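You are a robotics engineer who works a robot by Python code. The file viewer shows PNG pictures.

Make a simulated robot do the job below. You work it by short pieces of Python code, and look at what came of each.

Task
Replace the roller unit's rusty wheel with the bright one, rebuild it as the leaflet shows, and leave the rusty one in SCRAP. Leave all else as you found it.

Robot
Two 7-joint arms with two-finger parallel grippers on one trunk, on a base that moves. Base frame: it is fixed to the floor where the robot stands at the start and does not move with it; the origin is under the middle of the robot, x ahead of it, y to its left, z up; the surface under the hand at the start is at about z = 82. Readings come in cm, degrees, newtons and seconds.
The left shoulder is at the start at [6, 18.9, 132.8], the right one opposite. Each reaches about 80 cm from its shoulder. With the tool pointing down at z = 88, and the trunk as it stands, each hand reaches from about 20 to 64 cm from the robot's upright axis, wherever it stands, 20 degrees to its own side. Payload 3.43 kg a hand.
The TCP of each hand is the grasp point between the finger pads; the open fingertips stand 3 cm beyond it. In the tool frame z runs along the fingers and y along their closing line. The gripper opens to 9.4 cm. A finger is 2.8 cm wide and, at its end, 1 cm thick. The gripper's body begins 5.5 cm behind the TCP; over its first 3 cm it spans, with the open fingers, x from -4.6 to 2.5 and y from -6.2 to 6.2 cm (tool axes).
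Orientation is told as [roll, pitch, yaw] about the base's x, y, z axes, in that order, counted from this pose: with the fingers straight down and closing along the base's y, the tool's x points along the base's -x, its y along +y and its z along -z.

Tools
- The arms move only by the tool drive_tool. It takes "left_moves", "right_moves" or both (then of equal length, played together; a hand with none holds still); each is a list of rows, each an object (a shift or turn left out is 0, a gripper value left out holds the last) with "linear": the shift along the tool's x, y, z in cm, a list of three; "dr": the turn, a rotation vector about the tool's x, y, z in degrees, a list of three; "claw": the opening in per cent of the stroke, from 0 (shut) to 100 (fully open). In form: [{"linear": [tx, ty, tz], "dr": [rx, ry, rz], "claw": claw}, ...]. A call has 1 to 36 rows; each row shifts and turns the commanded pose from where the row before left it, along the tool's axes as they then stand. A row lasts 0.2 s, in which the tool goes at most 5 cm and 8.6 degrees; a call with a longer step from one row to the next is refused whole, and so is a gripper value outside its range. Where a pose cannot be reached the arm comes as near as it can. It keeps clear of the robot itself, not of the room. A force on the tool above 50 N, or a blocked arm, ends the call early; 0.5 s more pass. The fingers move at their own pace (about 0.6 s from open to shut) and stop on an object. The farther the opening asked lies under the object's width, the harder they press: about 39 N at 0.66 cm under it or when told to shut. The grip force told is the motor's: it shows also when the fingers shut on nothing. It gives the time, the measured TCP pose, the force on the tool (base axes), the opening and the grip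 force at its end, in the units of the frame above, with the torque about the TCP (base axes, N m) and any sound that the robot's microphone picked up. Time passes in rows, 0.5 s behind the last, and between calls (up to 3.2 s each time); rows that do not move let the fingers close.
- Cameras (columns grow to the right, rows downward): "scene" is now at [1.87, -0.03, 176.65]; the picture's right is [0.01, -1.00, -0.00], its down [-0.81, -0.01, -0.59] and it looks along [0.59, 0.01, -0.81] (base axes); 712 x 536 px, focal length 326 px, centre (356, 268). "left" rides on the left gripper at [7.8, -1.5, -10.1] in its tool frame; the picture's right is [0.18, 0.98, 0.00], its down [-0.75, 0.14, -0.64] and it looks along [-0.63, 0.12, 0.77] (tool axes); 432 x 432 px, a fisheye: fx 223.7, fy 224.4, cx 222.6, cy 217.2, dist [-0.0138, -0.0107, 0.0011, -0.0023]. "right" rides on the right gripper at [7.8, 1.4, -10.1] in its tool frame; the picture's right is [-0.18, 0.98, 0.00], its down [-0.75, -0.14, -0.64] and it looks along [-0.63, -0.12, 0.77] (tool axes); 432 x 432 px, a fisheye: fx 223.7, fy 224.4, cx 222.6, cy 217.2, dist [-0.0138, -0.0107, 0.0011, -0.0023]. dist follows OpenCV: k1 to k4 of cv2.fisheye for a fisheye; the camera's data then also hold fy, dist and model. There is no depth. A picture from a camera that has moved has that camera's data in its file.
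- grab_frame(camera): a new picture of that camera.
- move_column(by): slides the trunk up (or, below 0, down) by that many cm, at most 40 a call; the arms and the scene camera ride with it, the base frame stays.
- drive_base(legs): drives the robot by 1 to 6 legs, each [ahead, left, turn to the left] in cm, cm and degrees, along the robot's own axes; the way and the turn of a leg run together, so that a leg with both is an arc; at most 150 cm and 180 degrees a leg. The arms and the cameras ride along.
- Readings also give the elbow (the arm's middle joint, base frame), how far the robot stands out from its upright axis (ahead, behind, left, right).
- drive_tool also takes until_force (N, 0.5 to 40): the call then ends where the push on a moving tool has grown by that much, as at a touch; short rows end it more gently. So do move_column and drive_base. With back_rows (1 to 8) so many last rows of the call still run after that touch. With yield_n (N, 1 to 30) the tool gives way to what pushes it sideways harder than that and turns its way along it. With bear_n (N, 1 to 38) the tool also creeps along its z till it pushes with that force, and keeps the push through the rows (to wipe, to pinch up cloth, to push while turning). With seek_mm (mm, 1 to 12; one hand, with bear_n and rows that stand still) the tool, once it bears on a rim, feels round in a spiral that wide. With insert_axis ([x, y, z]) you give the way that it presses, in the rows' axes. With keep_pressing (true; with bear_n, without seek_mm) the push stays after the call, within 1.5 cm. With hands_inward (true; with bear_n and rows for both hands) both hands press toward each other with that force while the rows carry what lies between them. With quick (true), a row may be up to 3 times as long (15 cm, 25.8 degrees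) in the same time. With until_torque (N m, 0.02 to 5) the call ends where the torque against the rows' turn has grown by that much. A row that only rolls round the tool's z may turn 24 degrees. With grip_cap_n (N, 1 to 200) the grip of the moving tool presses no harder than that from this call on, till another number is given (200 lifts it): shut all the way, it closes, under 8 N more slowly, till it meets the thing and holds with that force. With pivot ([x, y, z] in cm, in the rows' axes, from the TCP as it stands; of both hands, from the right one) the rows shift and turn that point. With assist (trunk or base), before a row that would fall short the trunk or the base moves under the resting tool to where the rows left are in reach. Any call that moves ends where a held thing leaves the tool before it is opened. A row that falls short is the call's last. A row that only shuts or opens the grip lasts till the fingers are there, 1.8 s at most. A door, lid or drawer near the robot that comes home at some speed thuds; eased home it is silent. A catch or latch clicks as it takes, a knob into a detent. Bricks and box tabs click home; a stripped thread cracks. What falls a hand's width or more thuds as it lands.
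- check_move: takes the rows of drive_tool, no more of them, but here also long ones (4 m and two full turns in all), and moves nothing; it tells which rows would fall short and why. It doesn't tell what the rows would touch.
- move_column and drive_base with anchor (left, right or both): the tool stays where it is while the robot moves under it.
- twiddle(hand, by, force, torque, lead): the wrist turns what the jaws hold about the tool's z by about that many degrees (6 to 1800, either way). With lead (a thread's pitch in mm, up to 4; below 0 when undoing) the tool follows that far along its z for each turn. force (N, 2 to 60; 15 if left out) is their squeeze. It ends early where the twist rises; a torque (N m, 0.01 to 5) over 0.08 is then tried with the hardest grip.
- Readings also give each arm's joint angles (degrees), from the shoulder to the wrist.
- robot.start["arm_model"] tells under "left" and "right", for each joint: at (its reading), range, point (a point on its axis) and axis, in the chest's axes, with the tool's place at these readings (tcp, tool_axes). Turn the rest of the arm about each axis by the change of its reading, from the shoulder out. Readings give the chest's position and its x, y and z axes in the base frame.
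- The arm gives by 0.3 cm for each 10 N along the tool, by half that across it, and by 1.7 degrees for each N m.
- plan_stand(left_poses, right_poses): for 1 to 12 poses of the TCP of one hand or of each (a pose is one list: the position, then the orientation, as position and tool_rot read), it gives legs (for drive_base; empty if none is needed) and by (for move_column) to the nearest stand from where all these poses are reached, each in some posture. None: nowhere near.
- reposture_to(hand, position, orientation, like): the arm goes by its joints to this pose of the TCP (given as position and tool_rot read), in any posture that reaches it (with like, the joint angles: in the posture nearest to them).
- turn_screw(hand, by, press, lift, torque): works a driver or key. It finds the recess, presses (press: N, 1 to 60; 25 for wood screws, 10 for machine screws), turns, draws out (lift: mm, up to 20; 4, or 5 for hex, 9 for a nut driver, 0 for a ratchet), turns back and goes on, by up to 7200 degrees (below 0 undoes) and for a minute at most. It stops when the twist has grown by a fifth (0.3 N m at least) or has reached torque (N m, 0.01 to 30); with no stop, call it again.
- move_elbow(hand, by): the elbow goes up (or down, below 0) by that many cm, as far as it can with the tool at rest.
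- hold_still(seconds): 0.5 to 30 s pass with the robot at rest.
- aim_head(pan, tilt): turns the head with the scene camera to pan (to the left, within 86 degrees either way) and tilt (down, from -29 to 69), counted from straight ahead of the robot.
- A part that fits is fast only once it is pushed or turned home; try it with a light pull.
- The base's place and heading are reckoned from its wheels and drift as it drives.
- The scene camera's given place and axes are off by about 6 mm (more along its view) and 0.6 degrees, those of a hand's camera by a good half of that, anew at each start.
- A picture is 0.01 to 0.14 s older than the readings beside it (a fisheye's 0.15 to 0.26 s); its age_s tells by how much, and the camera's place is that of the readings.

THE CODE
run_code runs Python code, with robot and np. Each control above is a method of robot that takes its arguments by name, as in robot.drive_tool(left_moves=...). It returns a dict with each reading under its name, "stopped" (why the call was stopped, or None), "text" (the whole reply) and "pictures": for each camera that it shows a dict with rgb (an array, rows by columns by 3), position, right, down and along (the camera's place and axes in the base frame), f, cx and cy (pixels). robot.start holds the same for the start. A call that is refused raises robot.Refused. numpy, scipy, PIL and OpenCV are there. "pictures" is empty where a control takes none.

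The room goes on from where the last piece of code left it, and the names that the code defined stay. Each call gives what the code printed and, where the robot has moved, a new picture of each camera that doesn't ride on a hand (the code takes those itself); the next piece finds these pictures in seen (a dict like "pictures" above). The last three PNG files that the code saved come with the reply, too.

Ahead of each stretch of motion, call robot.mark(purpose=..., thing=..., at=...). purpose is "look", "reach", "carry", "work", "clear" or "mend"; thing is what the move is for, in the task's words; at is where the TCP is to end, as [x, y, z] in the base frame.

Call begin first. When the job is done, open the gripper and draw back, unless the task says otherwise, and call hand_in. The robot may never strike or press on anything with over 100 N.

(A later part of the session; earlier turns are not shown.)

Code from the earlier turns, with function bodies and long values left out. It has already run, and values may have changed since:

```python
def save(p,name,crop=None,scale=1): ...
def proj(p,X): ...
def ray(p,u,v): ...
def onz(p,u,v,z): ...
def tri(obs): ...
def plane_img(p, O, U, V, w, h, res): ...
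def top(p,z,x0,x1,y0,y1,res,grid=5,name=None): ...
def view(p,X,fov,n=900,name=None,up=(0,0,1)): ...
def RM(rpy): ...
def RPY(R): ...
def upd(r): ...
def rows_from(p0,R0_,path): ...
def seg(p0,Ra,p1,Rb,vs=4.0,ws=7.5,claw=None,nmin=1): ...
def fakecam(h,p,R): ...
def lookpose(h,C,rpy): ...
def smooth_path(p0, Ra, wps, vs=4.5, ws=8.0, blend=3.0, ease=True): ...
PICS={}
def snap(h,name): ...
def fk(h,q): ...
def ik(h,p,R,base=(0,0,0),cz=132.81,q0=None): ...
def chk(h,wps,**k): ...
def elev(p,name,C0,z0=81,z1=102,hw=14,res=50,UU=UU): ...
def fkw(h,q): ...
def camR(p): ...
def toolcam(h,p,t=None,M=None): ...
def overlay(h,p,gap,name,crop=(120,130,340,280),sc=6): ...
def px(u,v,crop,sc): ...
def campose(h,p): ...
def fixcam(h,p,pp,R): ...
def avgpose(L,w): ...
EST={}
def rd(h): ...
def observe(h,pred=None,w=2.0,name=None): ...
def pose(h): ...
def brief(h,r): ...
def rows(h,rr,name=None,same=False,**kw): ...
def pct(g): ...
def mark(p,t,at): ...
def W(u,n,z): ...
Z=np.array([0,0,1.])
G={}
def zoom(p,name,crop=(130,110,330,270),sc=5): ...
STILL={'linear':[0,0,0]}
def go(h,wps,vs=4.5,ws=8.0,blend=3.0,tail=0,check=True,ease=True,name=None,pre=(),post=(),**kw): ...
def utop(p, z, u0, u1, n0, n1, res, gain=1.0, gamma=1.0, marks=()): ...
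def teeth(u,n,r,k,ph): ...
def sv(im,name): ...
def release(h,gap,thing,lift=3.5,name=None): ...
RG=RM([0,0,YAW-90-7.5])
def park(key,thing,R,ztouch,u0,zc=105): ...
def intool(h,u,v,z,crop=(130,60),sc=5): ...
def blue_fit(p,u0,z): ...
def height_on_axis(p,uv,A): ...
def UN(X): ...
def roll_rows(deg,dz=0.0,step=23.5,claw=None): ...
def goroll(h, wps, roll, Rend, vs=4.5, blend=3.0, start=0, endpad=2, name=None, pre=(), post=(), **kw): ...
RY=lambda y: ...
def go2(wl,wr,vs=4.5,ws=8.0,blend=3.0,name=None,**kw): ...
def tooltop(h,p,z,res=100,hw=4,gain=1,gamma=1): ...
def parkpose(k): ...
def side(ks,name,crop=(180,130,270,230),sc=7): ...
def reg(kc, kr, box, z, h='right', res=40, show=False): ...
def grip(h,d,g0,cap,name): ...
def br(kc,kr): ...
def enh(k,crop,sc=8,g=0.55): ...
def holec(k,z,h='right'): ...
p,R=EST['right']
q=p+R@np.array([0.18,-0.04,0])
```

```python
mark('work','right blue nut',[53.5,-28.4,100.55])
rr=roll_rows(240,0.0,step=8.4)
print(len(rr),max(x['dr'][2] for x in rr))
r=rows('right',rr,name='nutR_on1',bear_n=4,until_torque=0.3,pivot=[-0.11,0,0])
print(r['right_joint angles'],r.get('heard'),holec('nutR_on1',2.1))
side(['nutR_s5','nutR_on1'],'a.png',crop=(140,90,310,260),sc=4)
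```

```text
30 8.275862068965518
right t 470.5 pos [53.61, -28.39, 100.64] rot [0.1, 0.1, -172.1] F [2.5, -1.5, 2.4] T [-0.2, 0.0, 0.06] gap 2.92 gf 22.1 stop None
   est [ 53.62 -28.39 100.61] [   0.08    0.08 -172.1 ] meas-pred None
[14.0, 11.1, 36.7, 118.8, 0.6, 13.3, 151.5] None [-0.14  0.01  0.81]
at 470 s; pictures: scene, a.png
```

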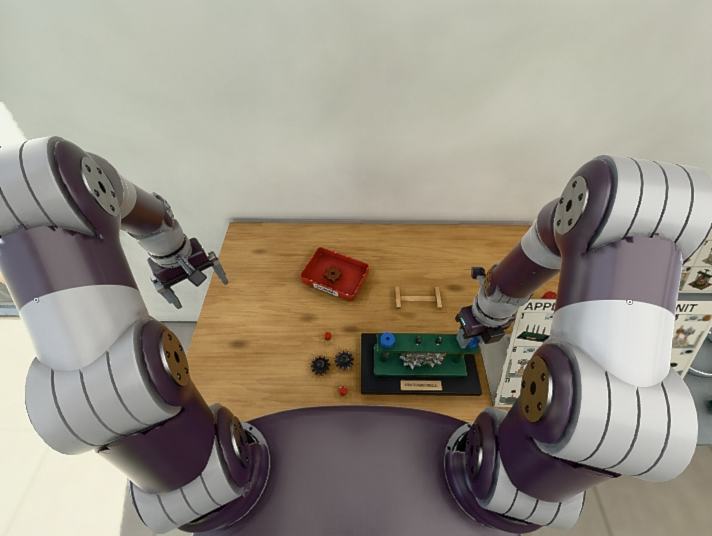

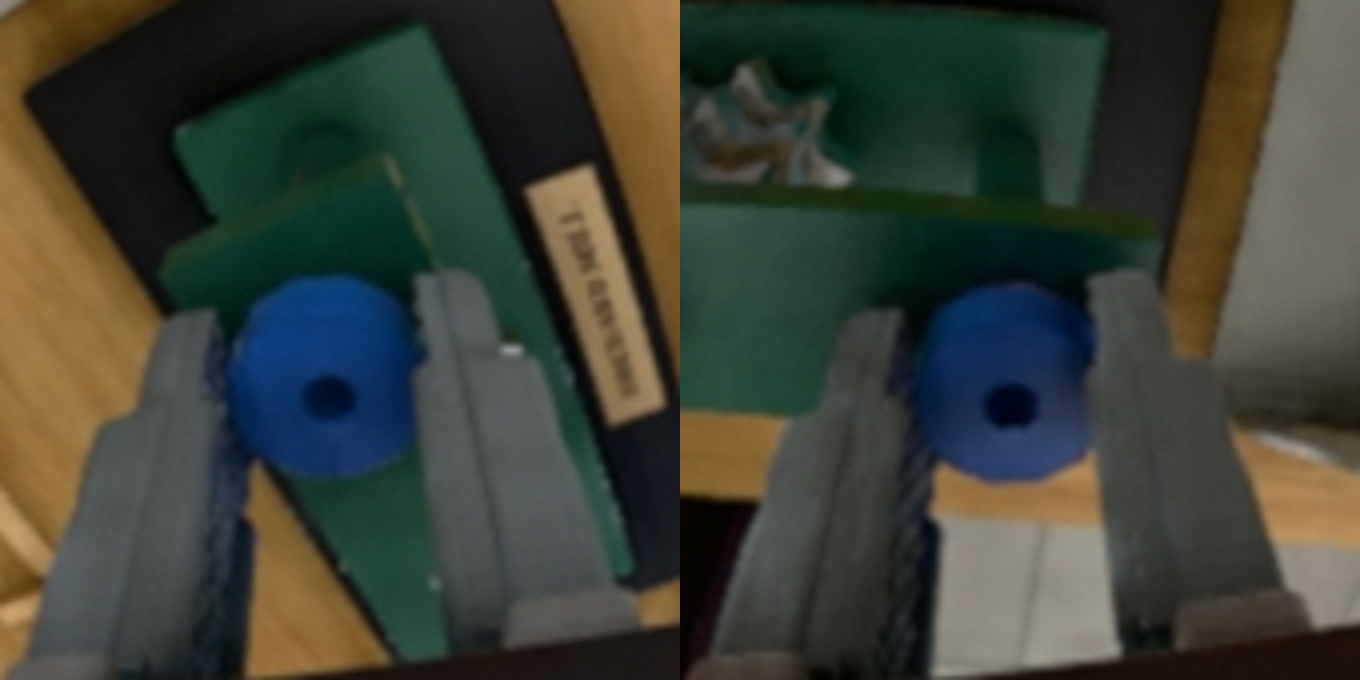

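```python
mark('work','right blue nut',[53.5,-28.4,100.2])
def stroke(i,shift=None,step=23.5,tq=0.3,deg=240,back=240):
    rr=[{'claw':pct(3.9)}]+([{'linear':shift}] if shift is not None else [])+roll_rows(-back,0.0)+[{'claw':0}]
    r=upd(robot.drive_tool(right_moves=rr,grip_cap_n=20)); brief('right',r)
    if r['stopped'] or np.linalg.norm(r['right_ft_force'])>12: observe('right',name=f'nutR_b{i}x'); return r,False
    r=rows('right',roll_rows(deg,0.15*deg/360,step=step),name=f'nutR_on{i}',until_torque=tq)
    print('   hole',holec(f'nutR_on{i}',2.1),'j7',r['right_joint angles'][6],r.get('heard'))
    return r,(r['stopped'] is None and np.linalg.norm(r['right_ft_force'])<9)
for i in range(2,6):
    r,ok=stroke(i,shift=[-0.12,0,0] if i==2 else None)
    if not ok: break
side(['nutR_on1',f'nutR_on{i}'],'a.png',crop=(140,90,310,260),sc=4)
```

```text
right t 474.6 pos [53.5, -28.38, 100.41] rot [0.2, -0.2, 67.8] F [2.3, -0.8, 0.3] T [0.02, -0.09, -0.01] gap 3.1 gf 18.0 stop None
right t 477.4 pos [53.49, -28.46, 100.39] rot [0.0, 0.0, -172.5] F [2.2, -2.1, 2.7] T [0.0, -0.05, 0.04] gap 3.05 gf 18.0 stop None
   est [ 53.46 -28.44 100.41] [   0.02    0.02 -172.49] meas-pred None
   hole [-0.06 -0.    0.83] j7 152.1 None
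right t 481.4 pos [53.53, -28.47, 100.37] rot [0.2, 0.0, 67.9] F [2.5, -1.2, 0.6] T [0.0, -0.05, 0.01] gap 3.09 gf 17.7 stop None
right t 484.3 pos [53.47, -28.37, 100.35] rot [-0.1, 0.2, -172.4] F [2.4, -0.6, 0.0] T [-0.18, -0.01, 0.02] gap 3.09 gf 18.1 stop None
   est [ 53.55 -28.38 100.36] [  -0.07    0.26 -172.39] meas-pred None
   hole [-0.13 -0.01  0.84] j7 151.0 None
right t 488.3 pos [53.48, -28.38, 100.35] rot [0.4, -0.2, 67.9] F [2.4, -0.5, 2.2] T [0.07, -0.01, -0.03] gap 2.9 gf 19.0 stop None
right t 491.1 pos [53.61, -28.38, 100.13] rot [0.0, 0.1, -172.4] F [3.1, -1.7, 2.2] T [0.05, 0.02, 0.0] gap 2.9 gf 18.3 stop None
   est [ 53.56 -28.37 100.17] [   0.03    0.09 -172.41] meas-pred None
   hole [-0.14 -0.01  0.82] j7 152.4 None
right t 495.9 pos [53.61, -28.42, 100.12] rot [0.4, -0.2, 67.7] F [2.1, -1.7, 1.5] T [0.01, -0.03, 0.02] gap 3.1 gf 18.1 stop None
right t 498.7 pos [53.51, -28.39, 100.15] rot [-0.1, 0.2, -172.5] F [3.0, -1.4, 2.5] T [0.02, 0.01, 0.02] gap 3.1 gf 17.6 stop None
   est [ 53.46 -28.33 100.16] [  -0.09    0.19 -172.48] meas-pred None
   hole [-0.22 -0.01  0.75] j7 151.6 None
at 499 s; pictures: scene, a.png
```

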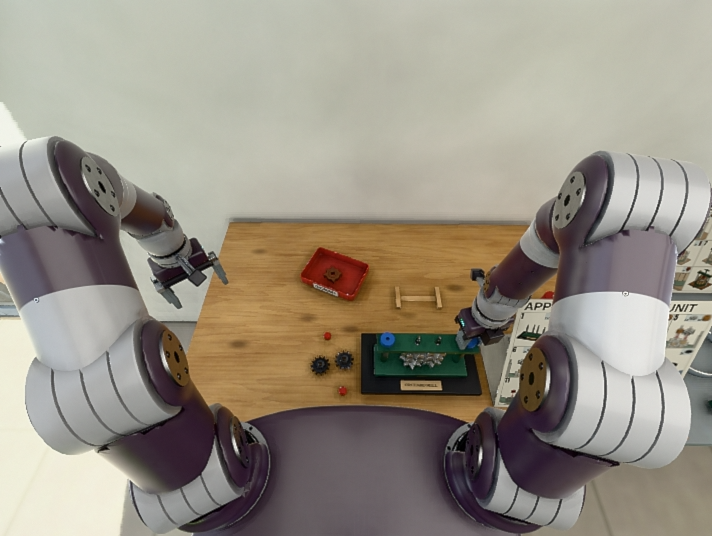

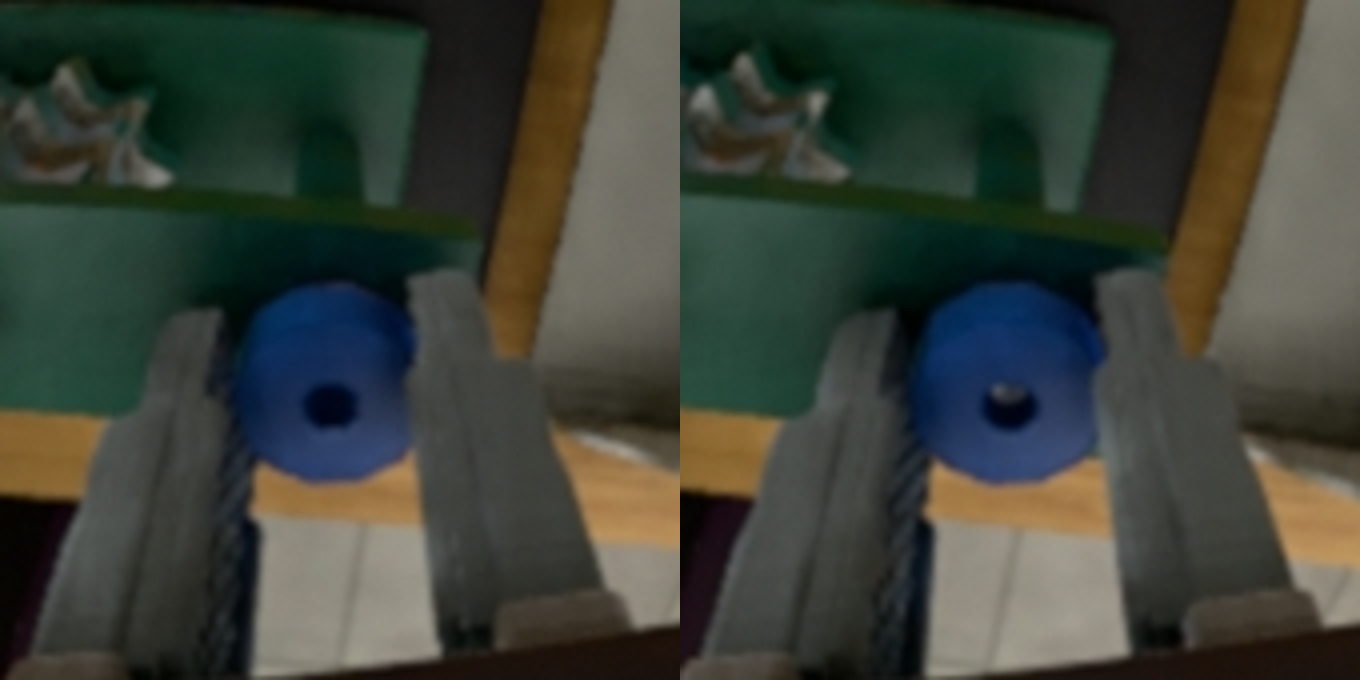

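```python
r,ok=stroke(6,shift=[-0.04,0,-0.08],step=10,tq=0.3)
print(r['text'][-400:])
side(['nutR_on5','nutR_on6'],'a.png',crop=(140,90,310,260),sc=4)
```

```text
right t 503.0 pos [53.48, -28.44, 100.19] rot [0.3, 0.0, 68.0] F [3.4, -0.4, -0.4] T [0.03, -0.02, 0.02] gap 3.1 gf 18.3 stop None
right t 508.4 pos [53.52, -28.39, 100.11] rot [0.0, 0.2, -172.0] F [4.2, 0.0, -0.9] T [0.02, -0.07, 0.11] gap 3.1 gf 17.7 stop None
   est [ 53.52 -28.39 100.1 ] [  -0.01    0.21 -171.96] meas-pred None
   hole [-0.25 -0.02  0.69] j7 151.0 None
 121.2, 0.9, 11.0, 151.0]
right_elbow: [45.11, -25.3, 147.01]
right joints allow a turn about the tool's z of: [20.0, -320.0]
trunk travel left (down, up): [-80.2, 18.8]
robot x, y, heading: [24.1, 0.09, -6.1]
stands out: [45.6, 25.5, 40.2, 30.6]
chest position: [24.52, 0.11, 123.02]
chest axes: [[0.9944, -0.1054, -0.0024], [0.1054, 0.9944, 0.0], [0.0024, -0.0003, 1.0]]
head pan, tilt: [0.5, 54.0]
at 508 s; pictures: scene, a.png
```

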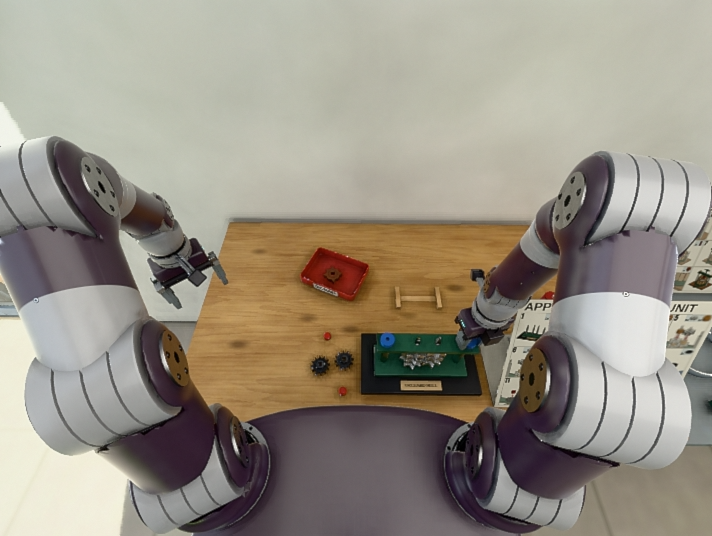

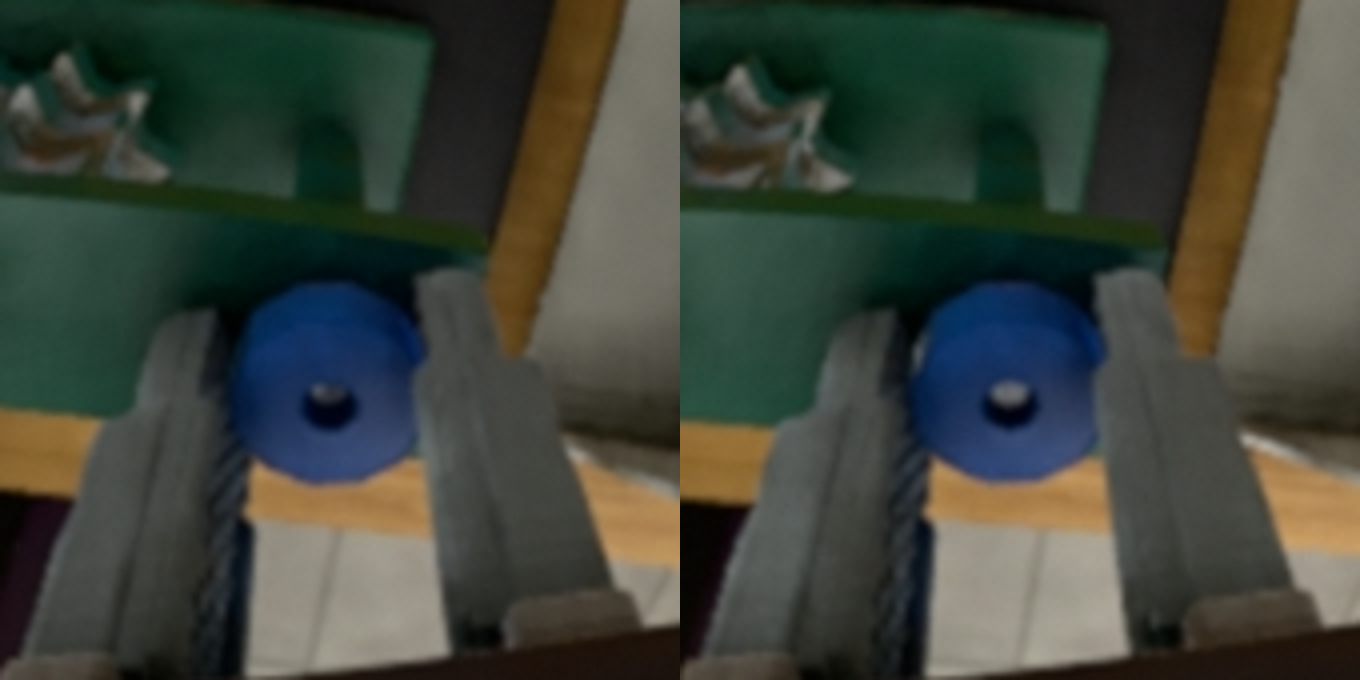

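```python
rr=[{'claw':pct(3.9)},{'linear':[0.04,0,0]}]+roll_rows(-130,0.0)+[{'claw':0}]
r=upd(robot.drive_tool(right_moves=rr,grip_cap_n=30)); brief('right',r)
r=rows('right',roll_rows(130,0.04,step=6),name='nutR_on7',until_torque=0.3)
print(r['right_joint angles'],r.get('heard'))
side(['nutR_grip','nutR_on7'],'a.png',crop=(140,90,310,260),sc=4)
```

```text
right t 511.6 pos [53.49, -28.38, 100.08] rot [-0.1, 0.1, -42.1] F [0.4, -1.1, -0.7] T [-0.08, -0.1, -0.02] gap 3.11 gf 26.1 stop None
right t 513.2 pos [53.53, -28.4, 100.07] rot [-0.1, 0.3, -58.9] F [1.2, 1.7, -0.2] T [0.03, -0.06, -0.24] gap 3.1 gf 26.1 stop stopped in row 4 (right hand): the torque grew by the amount asked; the commanded pose is now the measured one
   > stopped in row 4 (right hand): the torque grew by the amount asked; the commanded pose is now the measured one
   est [ 53.52 -28.35 100.07] [ -0.03   0.26 -58.93] meas-pred None
[14.1, 13.5, 34.5, 120.1, 1.0, 12.0, 37.7] None
at 513 s; pictures: scene, a.png
```

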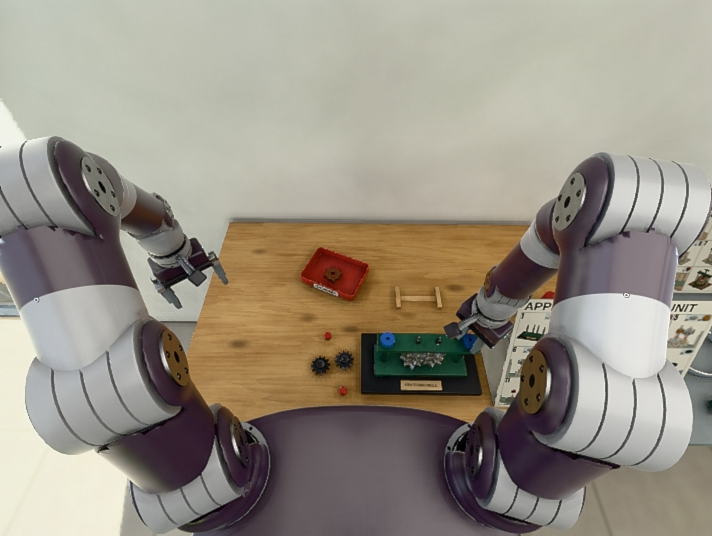

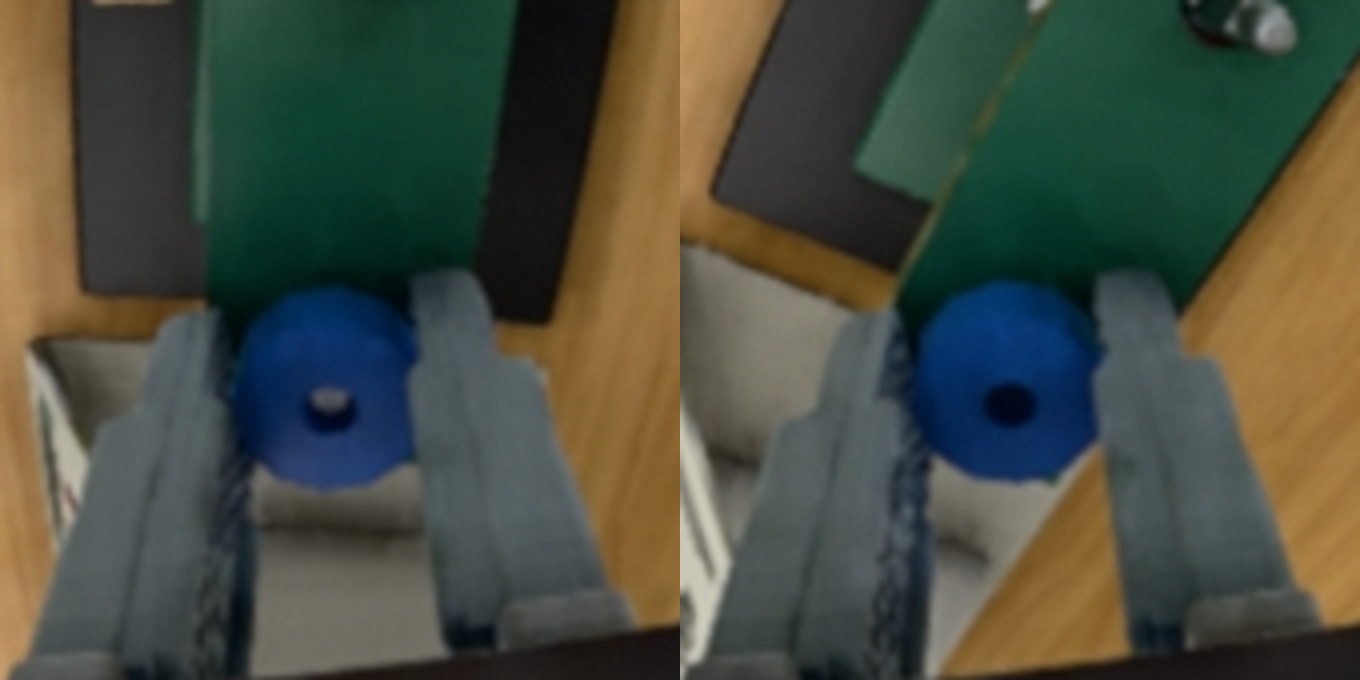

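```python
r=rows('right',[{'dr':[0,0,1.0]}]*4+[STILL,STILL],name='nutR_on8',until_torque=0.62)
print(r.get('heard'))
```

```text
right t 515.2 pos [53.53, -28.39, 100.08] rot [-0.1, 0.2, -62.0] F [0.7, -0.2, 0.1] T [0.04, 0.0, 0.24] gap 3.11 gf 26.0 stop None
   > left_mean force: [0.1, -0.07, 0.07]
   > right_mean force: [-0.38, -1.02, -0.06]
   est [ 53.52 -28.35 100.17] [  0.02   0.21 -62.  ] meas-pred None
None
at 515 s; pictures: scene
```

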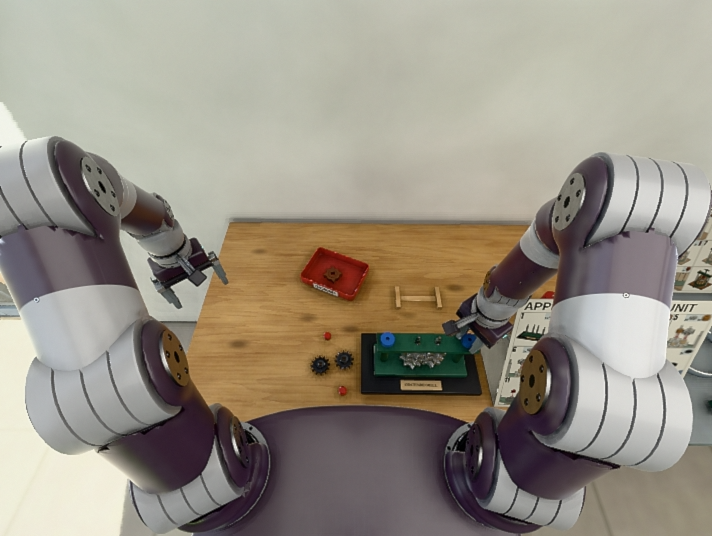

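```python
r=rows('right',[{'dr':[0,0,1.5]}]*8+[STILL,STILL],name='nutR_on9',until_torque=0.15)
print(r.get('heard'))
```

```text
right t 517.7 pos [53.54, -28.39, 100.09] rot [0.0, 0.4, -74.2] F [-0.5, -0.5, 0.2] T [0.05, 0.01, 0.19] gap 3.08 gf 25.2 stop None
   > left_mean force: [-0.04, -0.1, -0.25]
   > right_mean force: [-0.12, -0.26, 0.53]
   est [ 53.5  -28.4  100.12] [  0.02   0.32 -74.16] meas-pred None
None
at 518 s; pictures: scene
```

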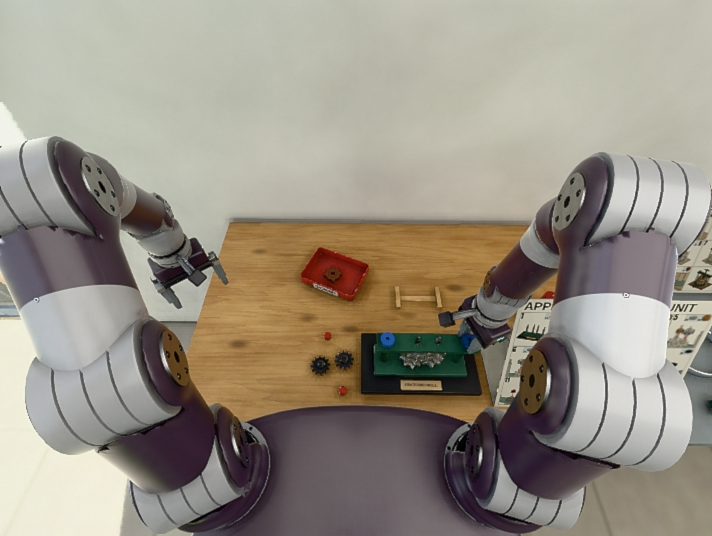

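```python
ks=['nutR_pre','nutR_on7','nutR_on8','nutR_on9']
ims=[utop(PICS[k],98.0,-11.3,-6.6,-2.2,2.2,res=85,gain=1.8,gamma=0.7) for k in ks]
sv(np.hstack(ims),'a.png')
sv(np.hstack([enh(k,(190,150,255,220),6) for k in ks]),'b.png')
for k in ks: print(k,PICS[k]['tool'][0],RPY(PICS[k]['tool'][1]))
```

```text
nutR_pre [ 53.41 -28.32  99.98] [ -0.06   0.03 -81.8 ]
nutR_on7 [ 53.52 -28.35 100.07] [ -0.03   0.26 -58.93]
nutR_on8 [ 53.52 -28.35 100.17] [  0.02   0.21 -62.  ]
nutR_on9 [ 53.5  -28.4  100.12] [  0.02   0.32 -74.16]
at 518 s; pictures: a.png, b.png
```

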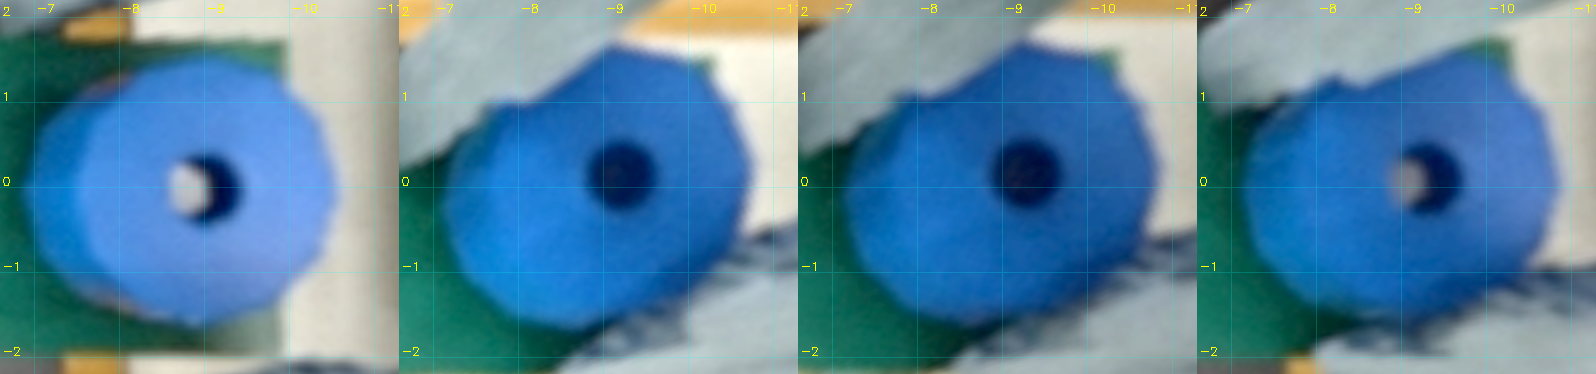

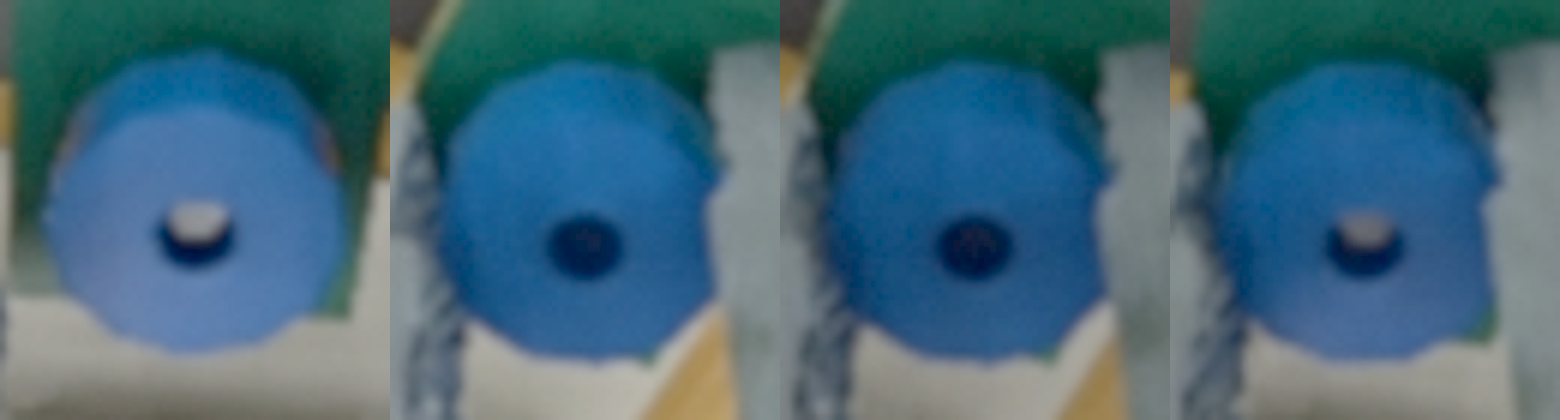

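```python
p,R=EST['right']; pk=parkpose('gearL'); print(pk, PICS['gearL_down']['tool'][0], PICS['gearL_left']['tool'][0], RPY(PICS['gearL_down']['tool'][1]))
mark('clear','right blue nut',p+3.5*Z)
r=release('right',5.0,'right blue nut',lift=3.6,name='nutR_done')
p,R=EST['right']
mark('reach','black gear',pk)
r=go('right',[(np.array([54.8,-17,104.6]),RY(-90),pct(6.4)),(np.array([pk[0]-0.2,pk[1]-1.0,103.0]),RG,None),(pk+5*Z,RG,None),(pk,RG,None,2.0)],name='gearL_pick')
print('gear',reg('gearL_pick','gearL_down',(-2.2,2.8,-1.8,1.8),2.4))
side(['gearL_down','gearL_pick'],'a.png',crop=(150,110,300,270),sc=5)
```

```text
[57.39 -0.12 85.03] [57.43 -0.13 85.03] [57.35 -0.12 88.57] [  -0.03    0.21 -104.57]
right t 519.0 pos [53.38, -28.38, 103.77] rot [-0.1, 0.2, -74.6] F [-0.6, 0.6, -0.6] T [0.0, 0.02, -0.01] gap 4.96 gf 0.0 stop None
   est [ 53.45 -28.35 103.77] [ -0.02   0.27 -74.4 ] meas-pred [-0.11  0.1   0.1 ]
right t 522.0 pos [57.5, -0.01, 85.05] rot [0.0, 0.0, -104.8] F [0.4, -0.1, 4.2] T [0.07, 0.12, 0.0] gap 6.38 gf 0.0 stop None
   est [57.46 -0.   85.06] [  -0.01   -0.04 -104.83] meas-pred None
gear (array([ 0.08, -0.07], dtype=float32), 0.96)
at 522 s; pictures: scene, a.png
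```

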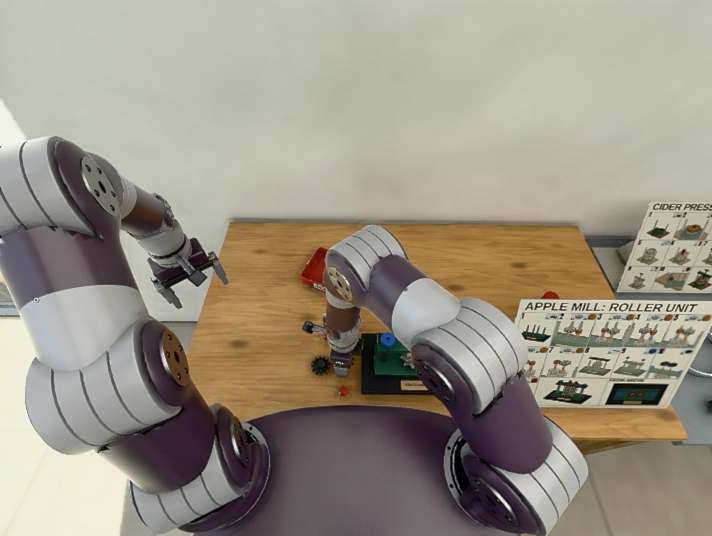

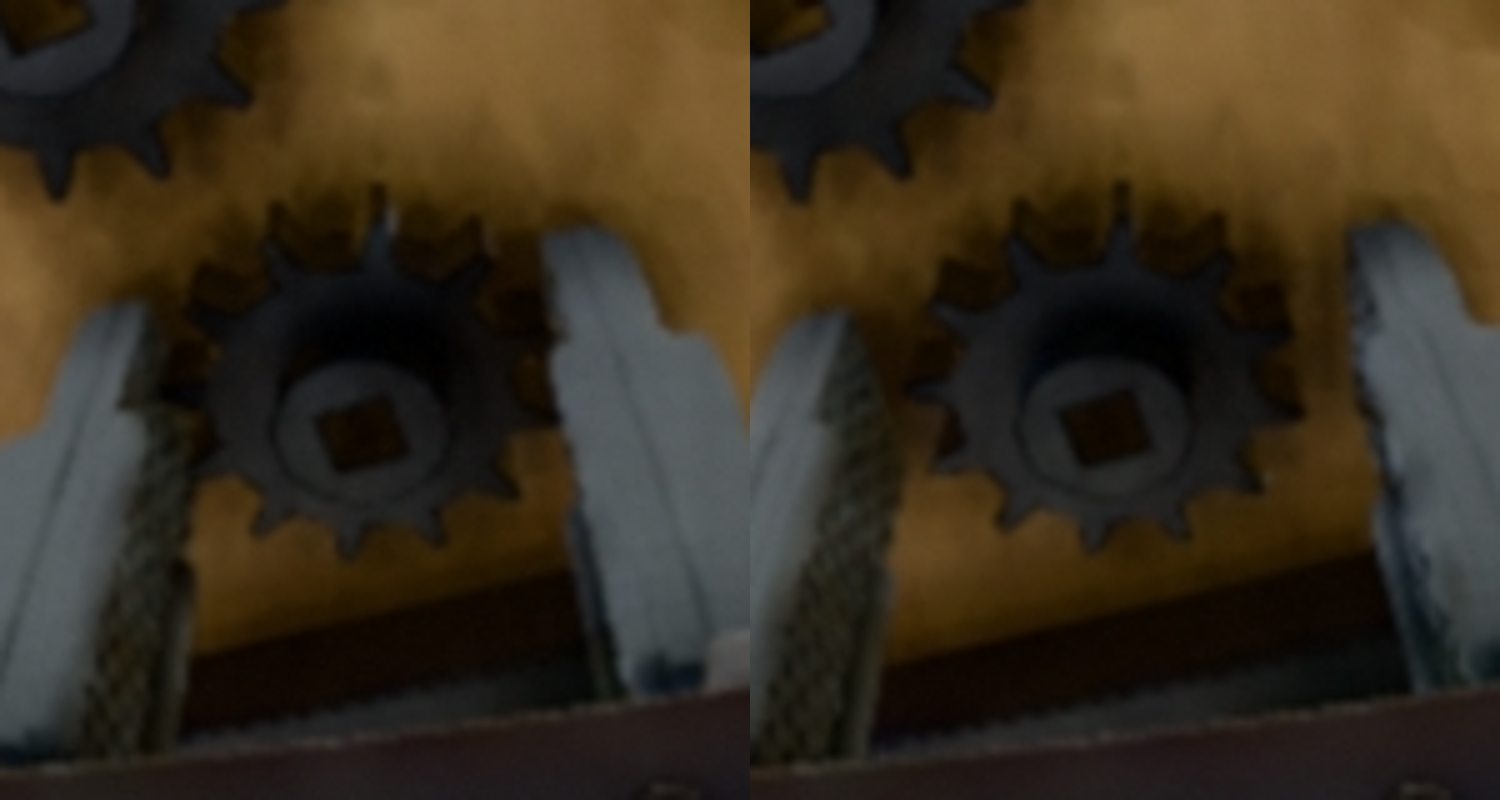

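```python
r=grip('right',[0.08,-0.07,-0.1],6.4,25,'gearL_regrip')
print('gear',reg('gearL_regrip','gearL_down',(-2.2,2.8,-1.8,1.8),2.4))
p,R=EST['right']; tp,tR=PICS['gearL_up']['tool']; print(tp,RPY(tR))
mark('carry','black gear',G['gearL_m'][0])
r=go('right',[(p+np.array([0,0,8.]),RG,None),(np.array([p[0]-0.3,p[1]-2,104.5]),RG,None),(np.array([tp[0],tp[1],104.8]),RG,None),(tp,RG,None,1.5)],name='gearL_over')
print('held',reg('gearL_over','gearL_up',(-2.2,2.8,-1.8,1.8),2.4))
side(['gearL_up','gearL_over'],'a.png',crop=(140,90,310,290),sc=4)
```

```text
right t 523.2 pos [57.36, -0.01, 84.96] rot [-0.1, -0.1, -104.7] F [0.0, 0.0, 0.1] T [0.03, -0.05, 0.01] gap 5.0 gf 22.7 stop None
   > left_mean force: [-0.18, 0.34, 0.03]
   > right_mean force: [-0.24, 0.93, 0.41]
   est [57.44  0.05 85.08] [  -0.05   -0.07 -104.76] meas-pred [ 0.06 -0.09 -0.15]
gear (array([-0.04,  0.01], dtype=float32), 0.97)
[ 54.69 -16.92 103.49] [   0.22   -0.02 -104.15]
right t 525.7 pos [54.72, -17.04, 103.45] rot [0.0, -0.1, -104.2] F [-0.1, 0.2, -1.0] T [-0.02, 0.02, 0.02] gap 4.97 gf 22.4 stop None
   est [ 54.7  -16.95 103.49] [  -0.01   -0.03 -104.32] meas-pred [ 0.03 -0.06  0.  ]
held (array([-0.03,  0.02], dtype=float32), 0.97)
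at 526 s; pictures: scene, a.png
```

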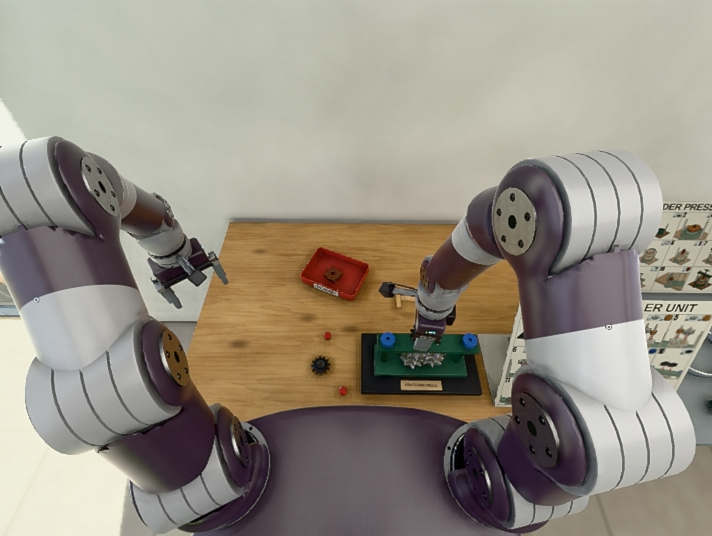

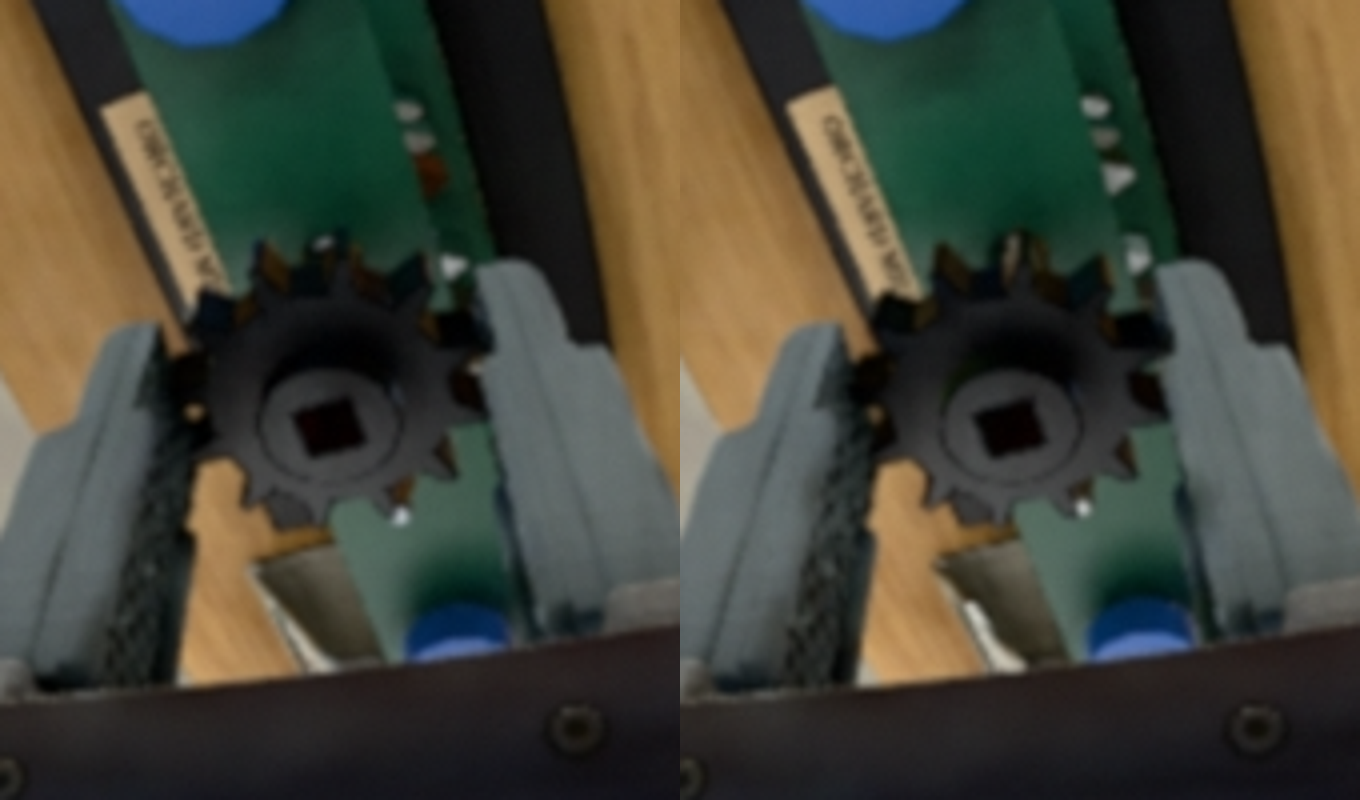

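```python
print('nutL',reg('gearL_over','gearL_up',(5.0,8.8,-3.0,1.0),5.5))
print('bridge edges',reg('gearL_over','gearL_up',(2.0,6.0,-3.2,2.5),7.0))
print('label',reg('gearL_over','gearL_up',(-3,3,-7,-3),19.0))
print('nutR',reg('gearL_over','gearL_up',(-11.5,-9,0,3.5),5.5))
print(G['gearL_m'][0],PICS['gearL_pre']['tool'][0],PICS['gearL_grip']['tool'][0],PICS['gearL_up']['tool'][0])
side(['gearL_pre','gearL_grip','gearL_up'],'a.png',crop=(160,110,290,260),sc=4)
```

```text
nutL (array([0.09, 0.1 ], dtype=float32), 0.98)
bridge edges (array([0.09, 0.14], dtype=float32), 0.98)
label (array([0.12, 0.28], dtype=float32), 0.99)
nutR (array([ 0.1, -0. ], dtype=float32), 0.95)
[ 54.73 -16.91  99.51] [ 54.78 -17.09  99.58] [ 54.73 -16.91  99.51] [ 54.69 -16.92 103.49]
at 526 s; pictures: a.png
```

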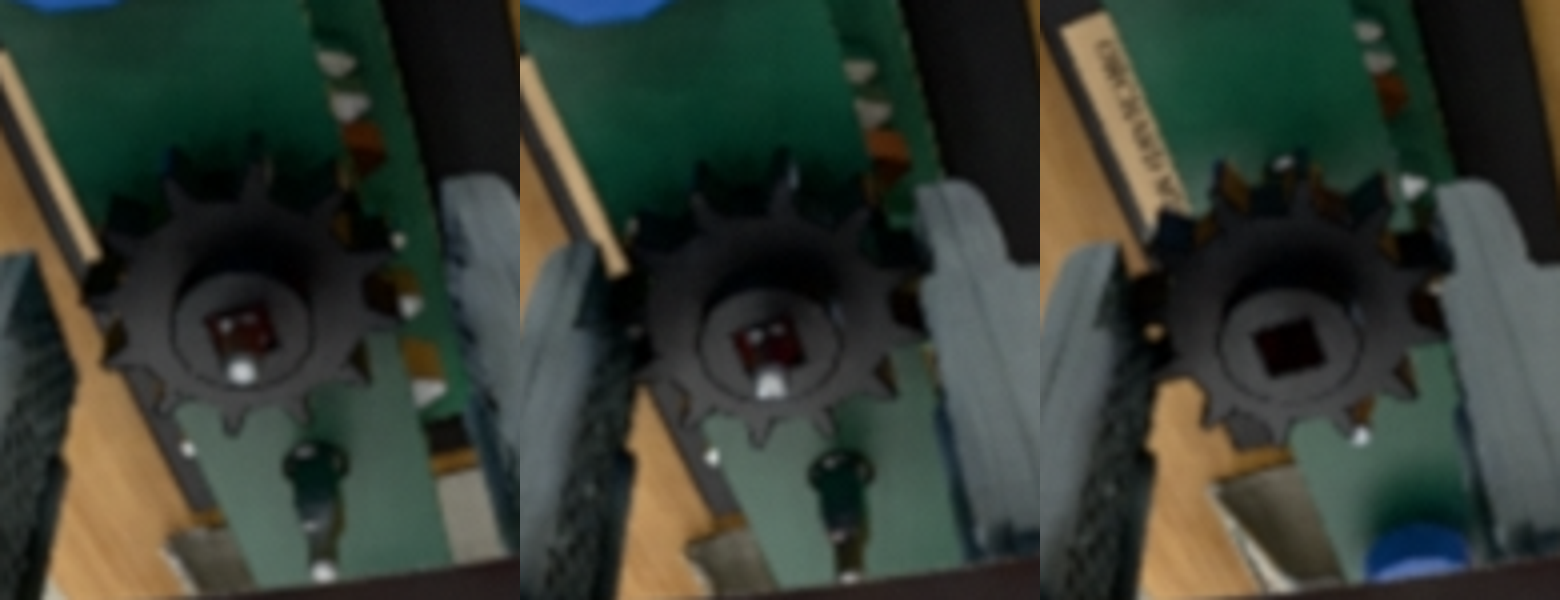

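```python
p,R=EST['right']; q=p+R@np.array([0.11,0.04,0]); print(q)
mark('carry','black gear',[q[0],q[1],99.55])
r=go('right',[(np.array([q[0],q[1],102.8]),RG,None,0.6),(np.array([q[0],q[1],99.45]),RG,None,0.5)],blend=0.3,until_force=6,name='gearL_in')
side(['gearL_grip','gearL_in'],'a.png',crop=(160,110,290,260),sc=5)
```

```text
[ 54.77 -16.85 103.49]
right t 528.3 pos [54.88, -16.83, 99.57] rot [0.0, 0.0, -104.2] F [-0.1, 1.3, -0.8] T [0.02, 0.0, 0.0] gap 4.97 gf 22.6 stop stopped in row 9 (right hand): the force on the tool changed by as much as was asked; the commanded pose now lies on the row's line, as far along as the tool got
   > stopped in row 9 (right hand): the force on the tool changed by as much as was asked; the commanded pose now lies on the row's line, as far along as the tool got
   est [ 54.87 -16.83  99.5 ] [  -0.02   -0.03 -104.18] meas-pred None
at 528 s; pictures: scene, a.png
```

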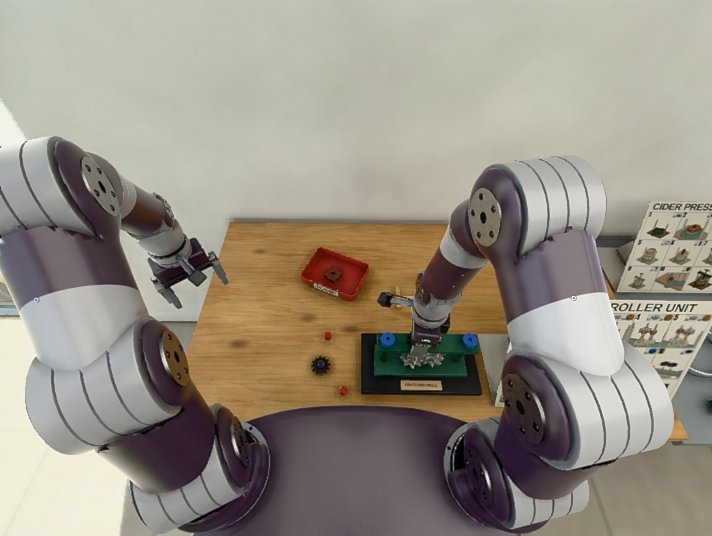

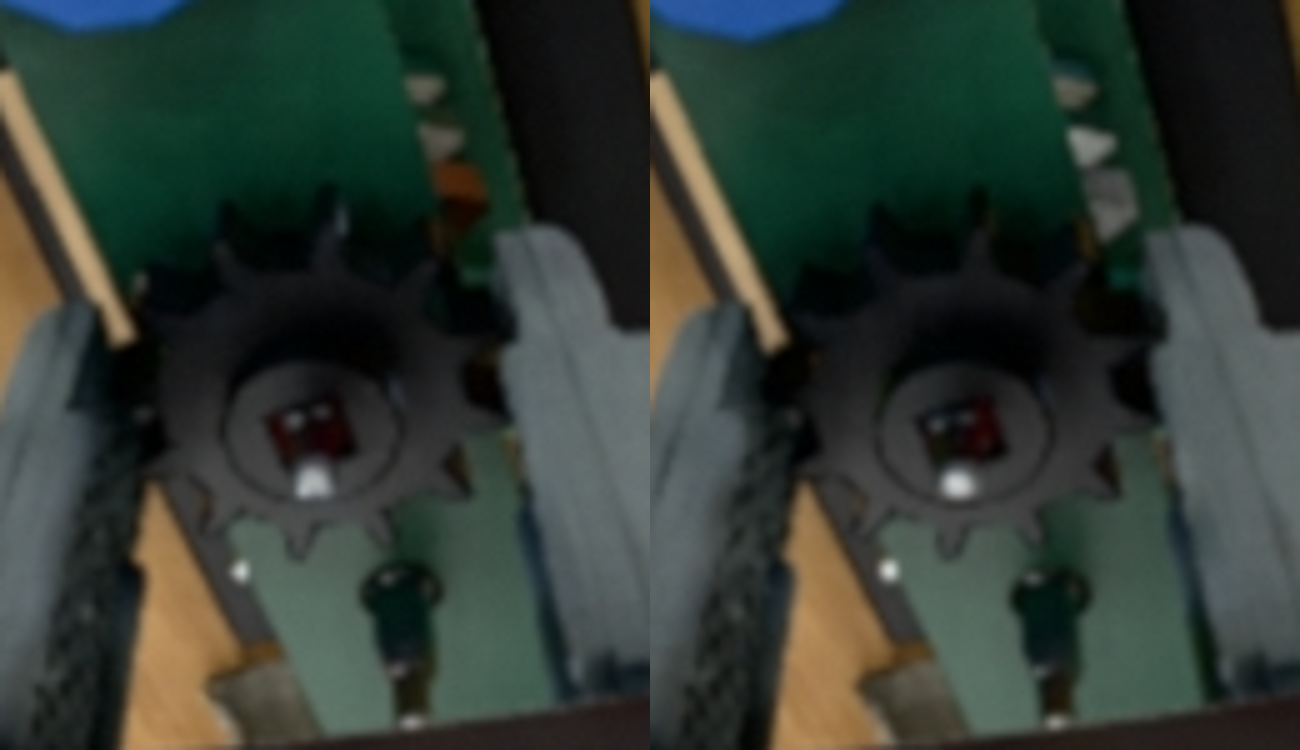

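```python
r=release('right',6.4,'black gear',lift=4.0,name='gearL_done')
p,R=EST['right']; pk=parkpose('gearR'); pk[2]=85.15; print(pk, PICS['gearR_down']['tool'][0], PICS['gearR_left']['tool'][0], RPY(PICS['gearR_down']['tool'][1]))
mark('reach','black gear',pk)
r=go('right',[(np.array([pk[0]-0.3,pk[1]-4.0,103.5]),RG,None),(pk+7*Z,RG,None),(pk,RG,None,2.0)],name='gearR_pick')
print('gear',reg('gearR_pick','gearR_down',(-2.2,2.8,-1.8,1.8),2.4))
side(['gearR_down','gearR_pick'],'a.png',crop=(150,110,300,270),sc=5)
side(['gearL_left','gearL_done'],'b.png',crop=(150,110,300,270),sc=5)
```

```text
right t 529.6 pos [54.85, -16.85, 103.63] rot [0.0, -0.1, -104.2] F [0.2, 0.7, -0.3] T [-0.04, -0.02, 0.01] gap 6.36 gf 0.0 stop None
   est [ 54.84 -16.85 103.6 ] [  -0.     -0.05 -104.2 ] meas-pred [-0.07 -0.04  0.19]
[56.7   6.24 85.15] [56.72  6.28 85.11] [56.68  6.2  88.63] [   0.01   -0.15 -104.63]
right t 532.4 pos [56.65, 6.09, 85.09] rot [0.0, -0.1, -104.2] F [0.8, 0.3, -0.2] T [-0.01, 0.01, -0.01] gap 6.36 gf 0.0 stop None
   est [56.69  6.22 85.15] [  -0.04   -0.06 -104.3 ] meas-pred [-0.02 -0.04  0.  ]
gear (array([ 0.09, -0.02], dtype=float32), 0.97)
at 532 s; pictures: scene, a.png, b.png
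```

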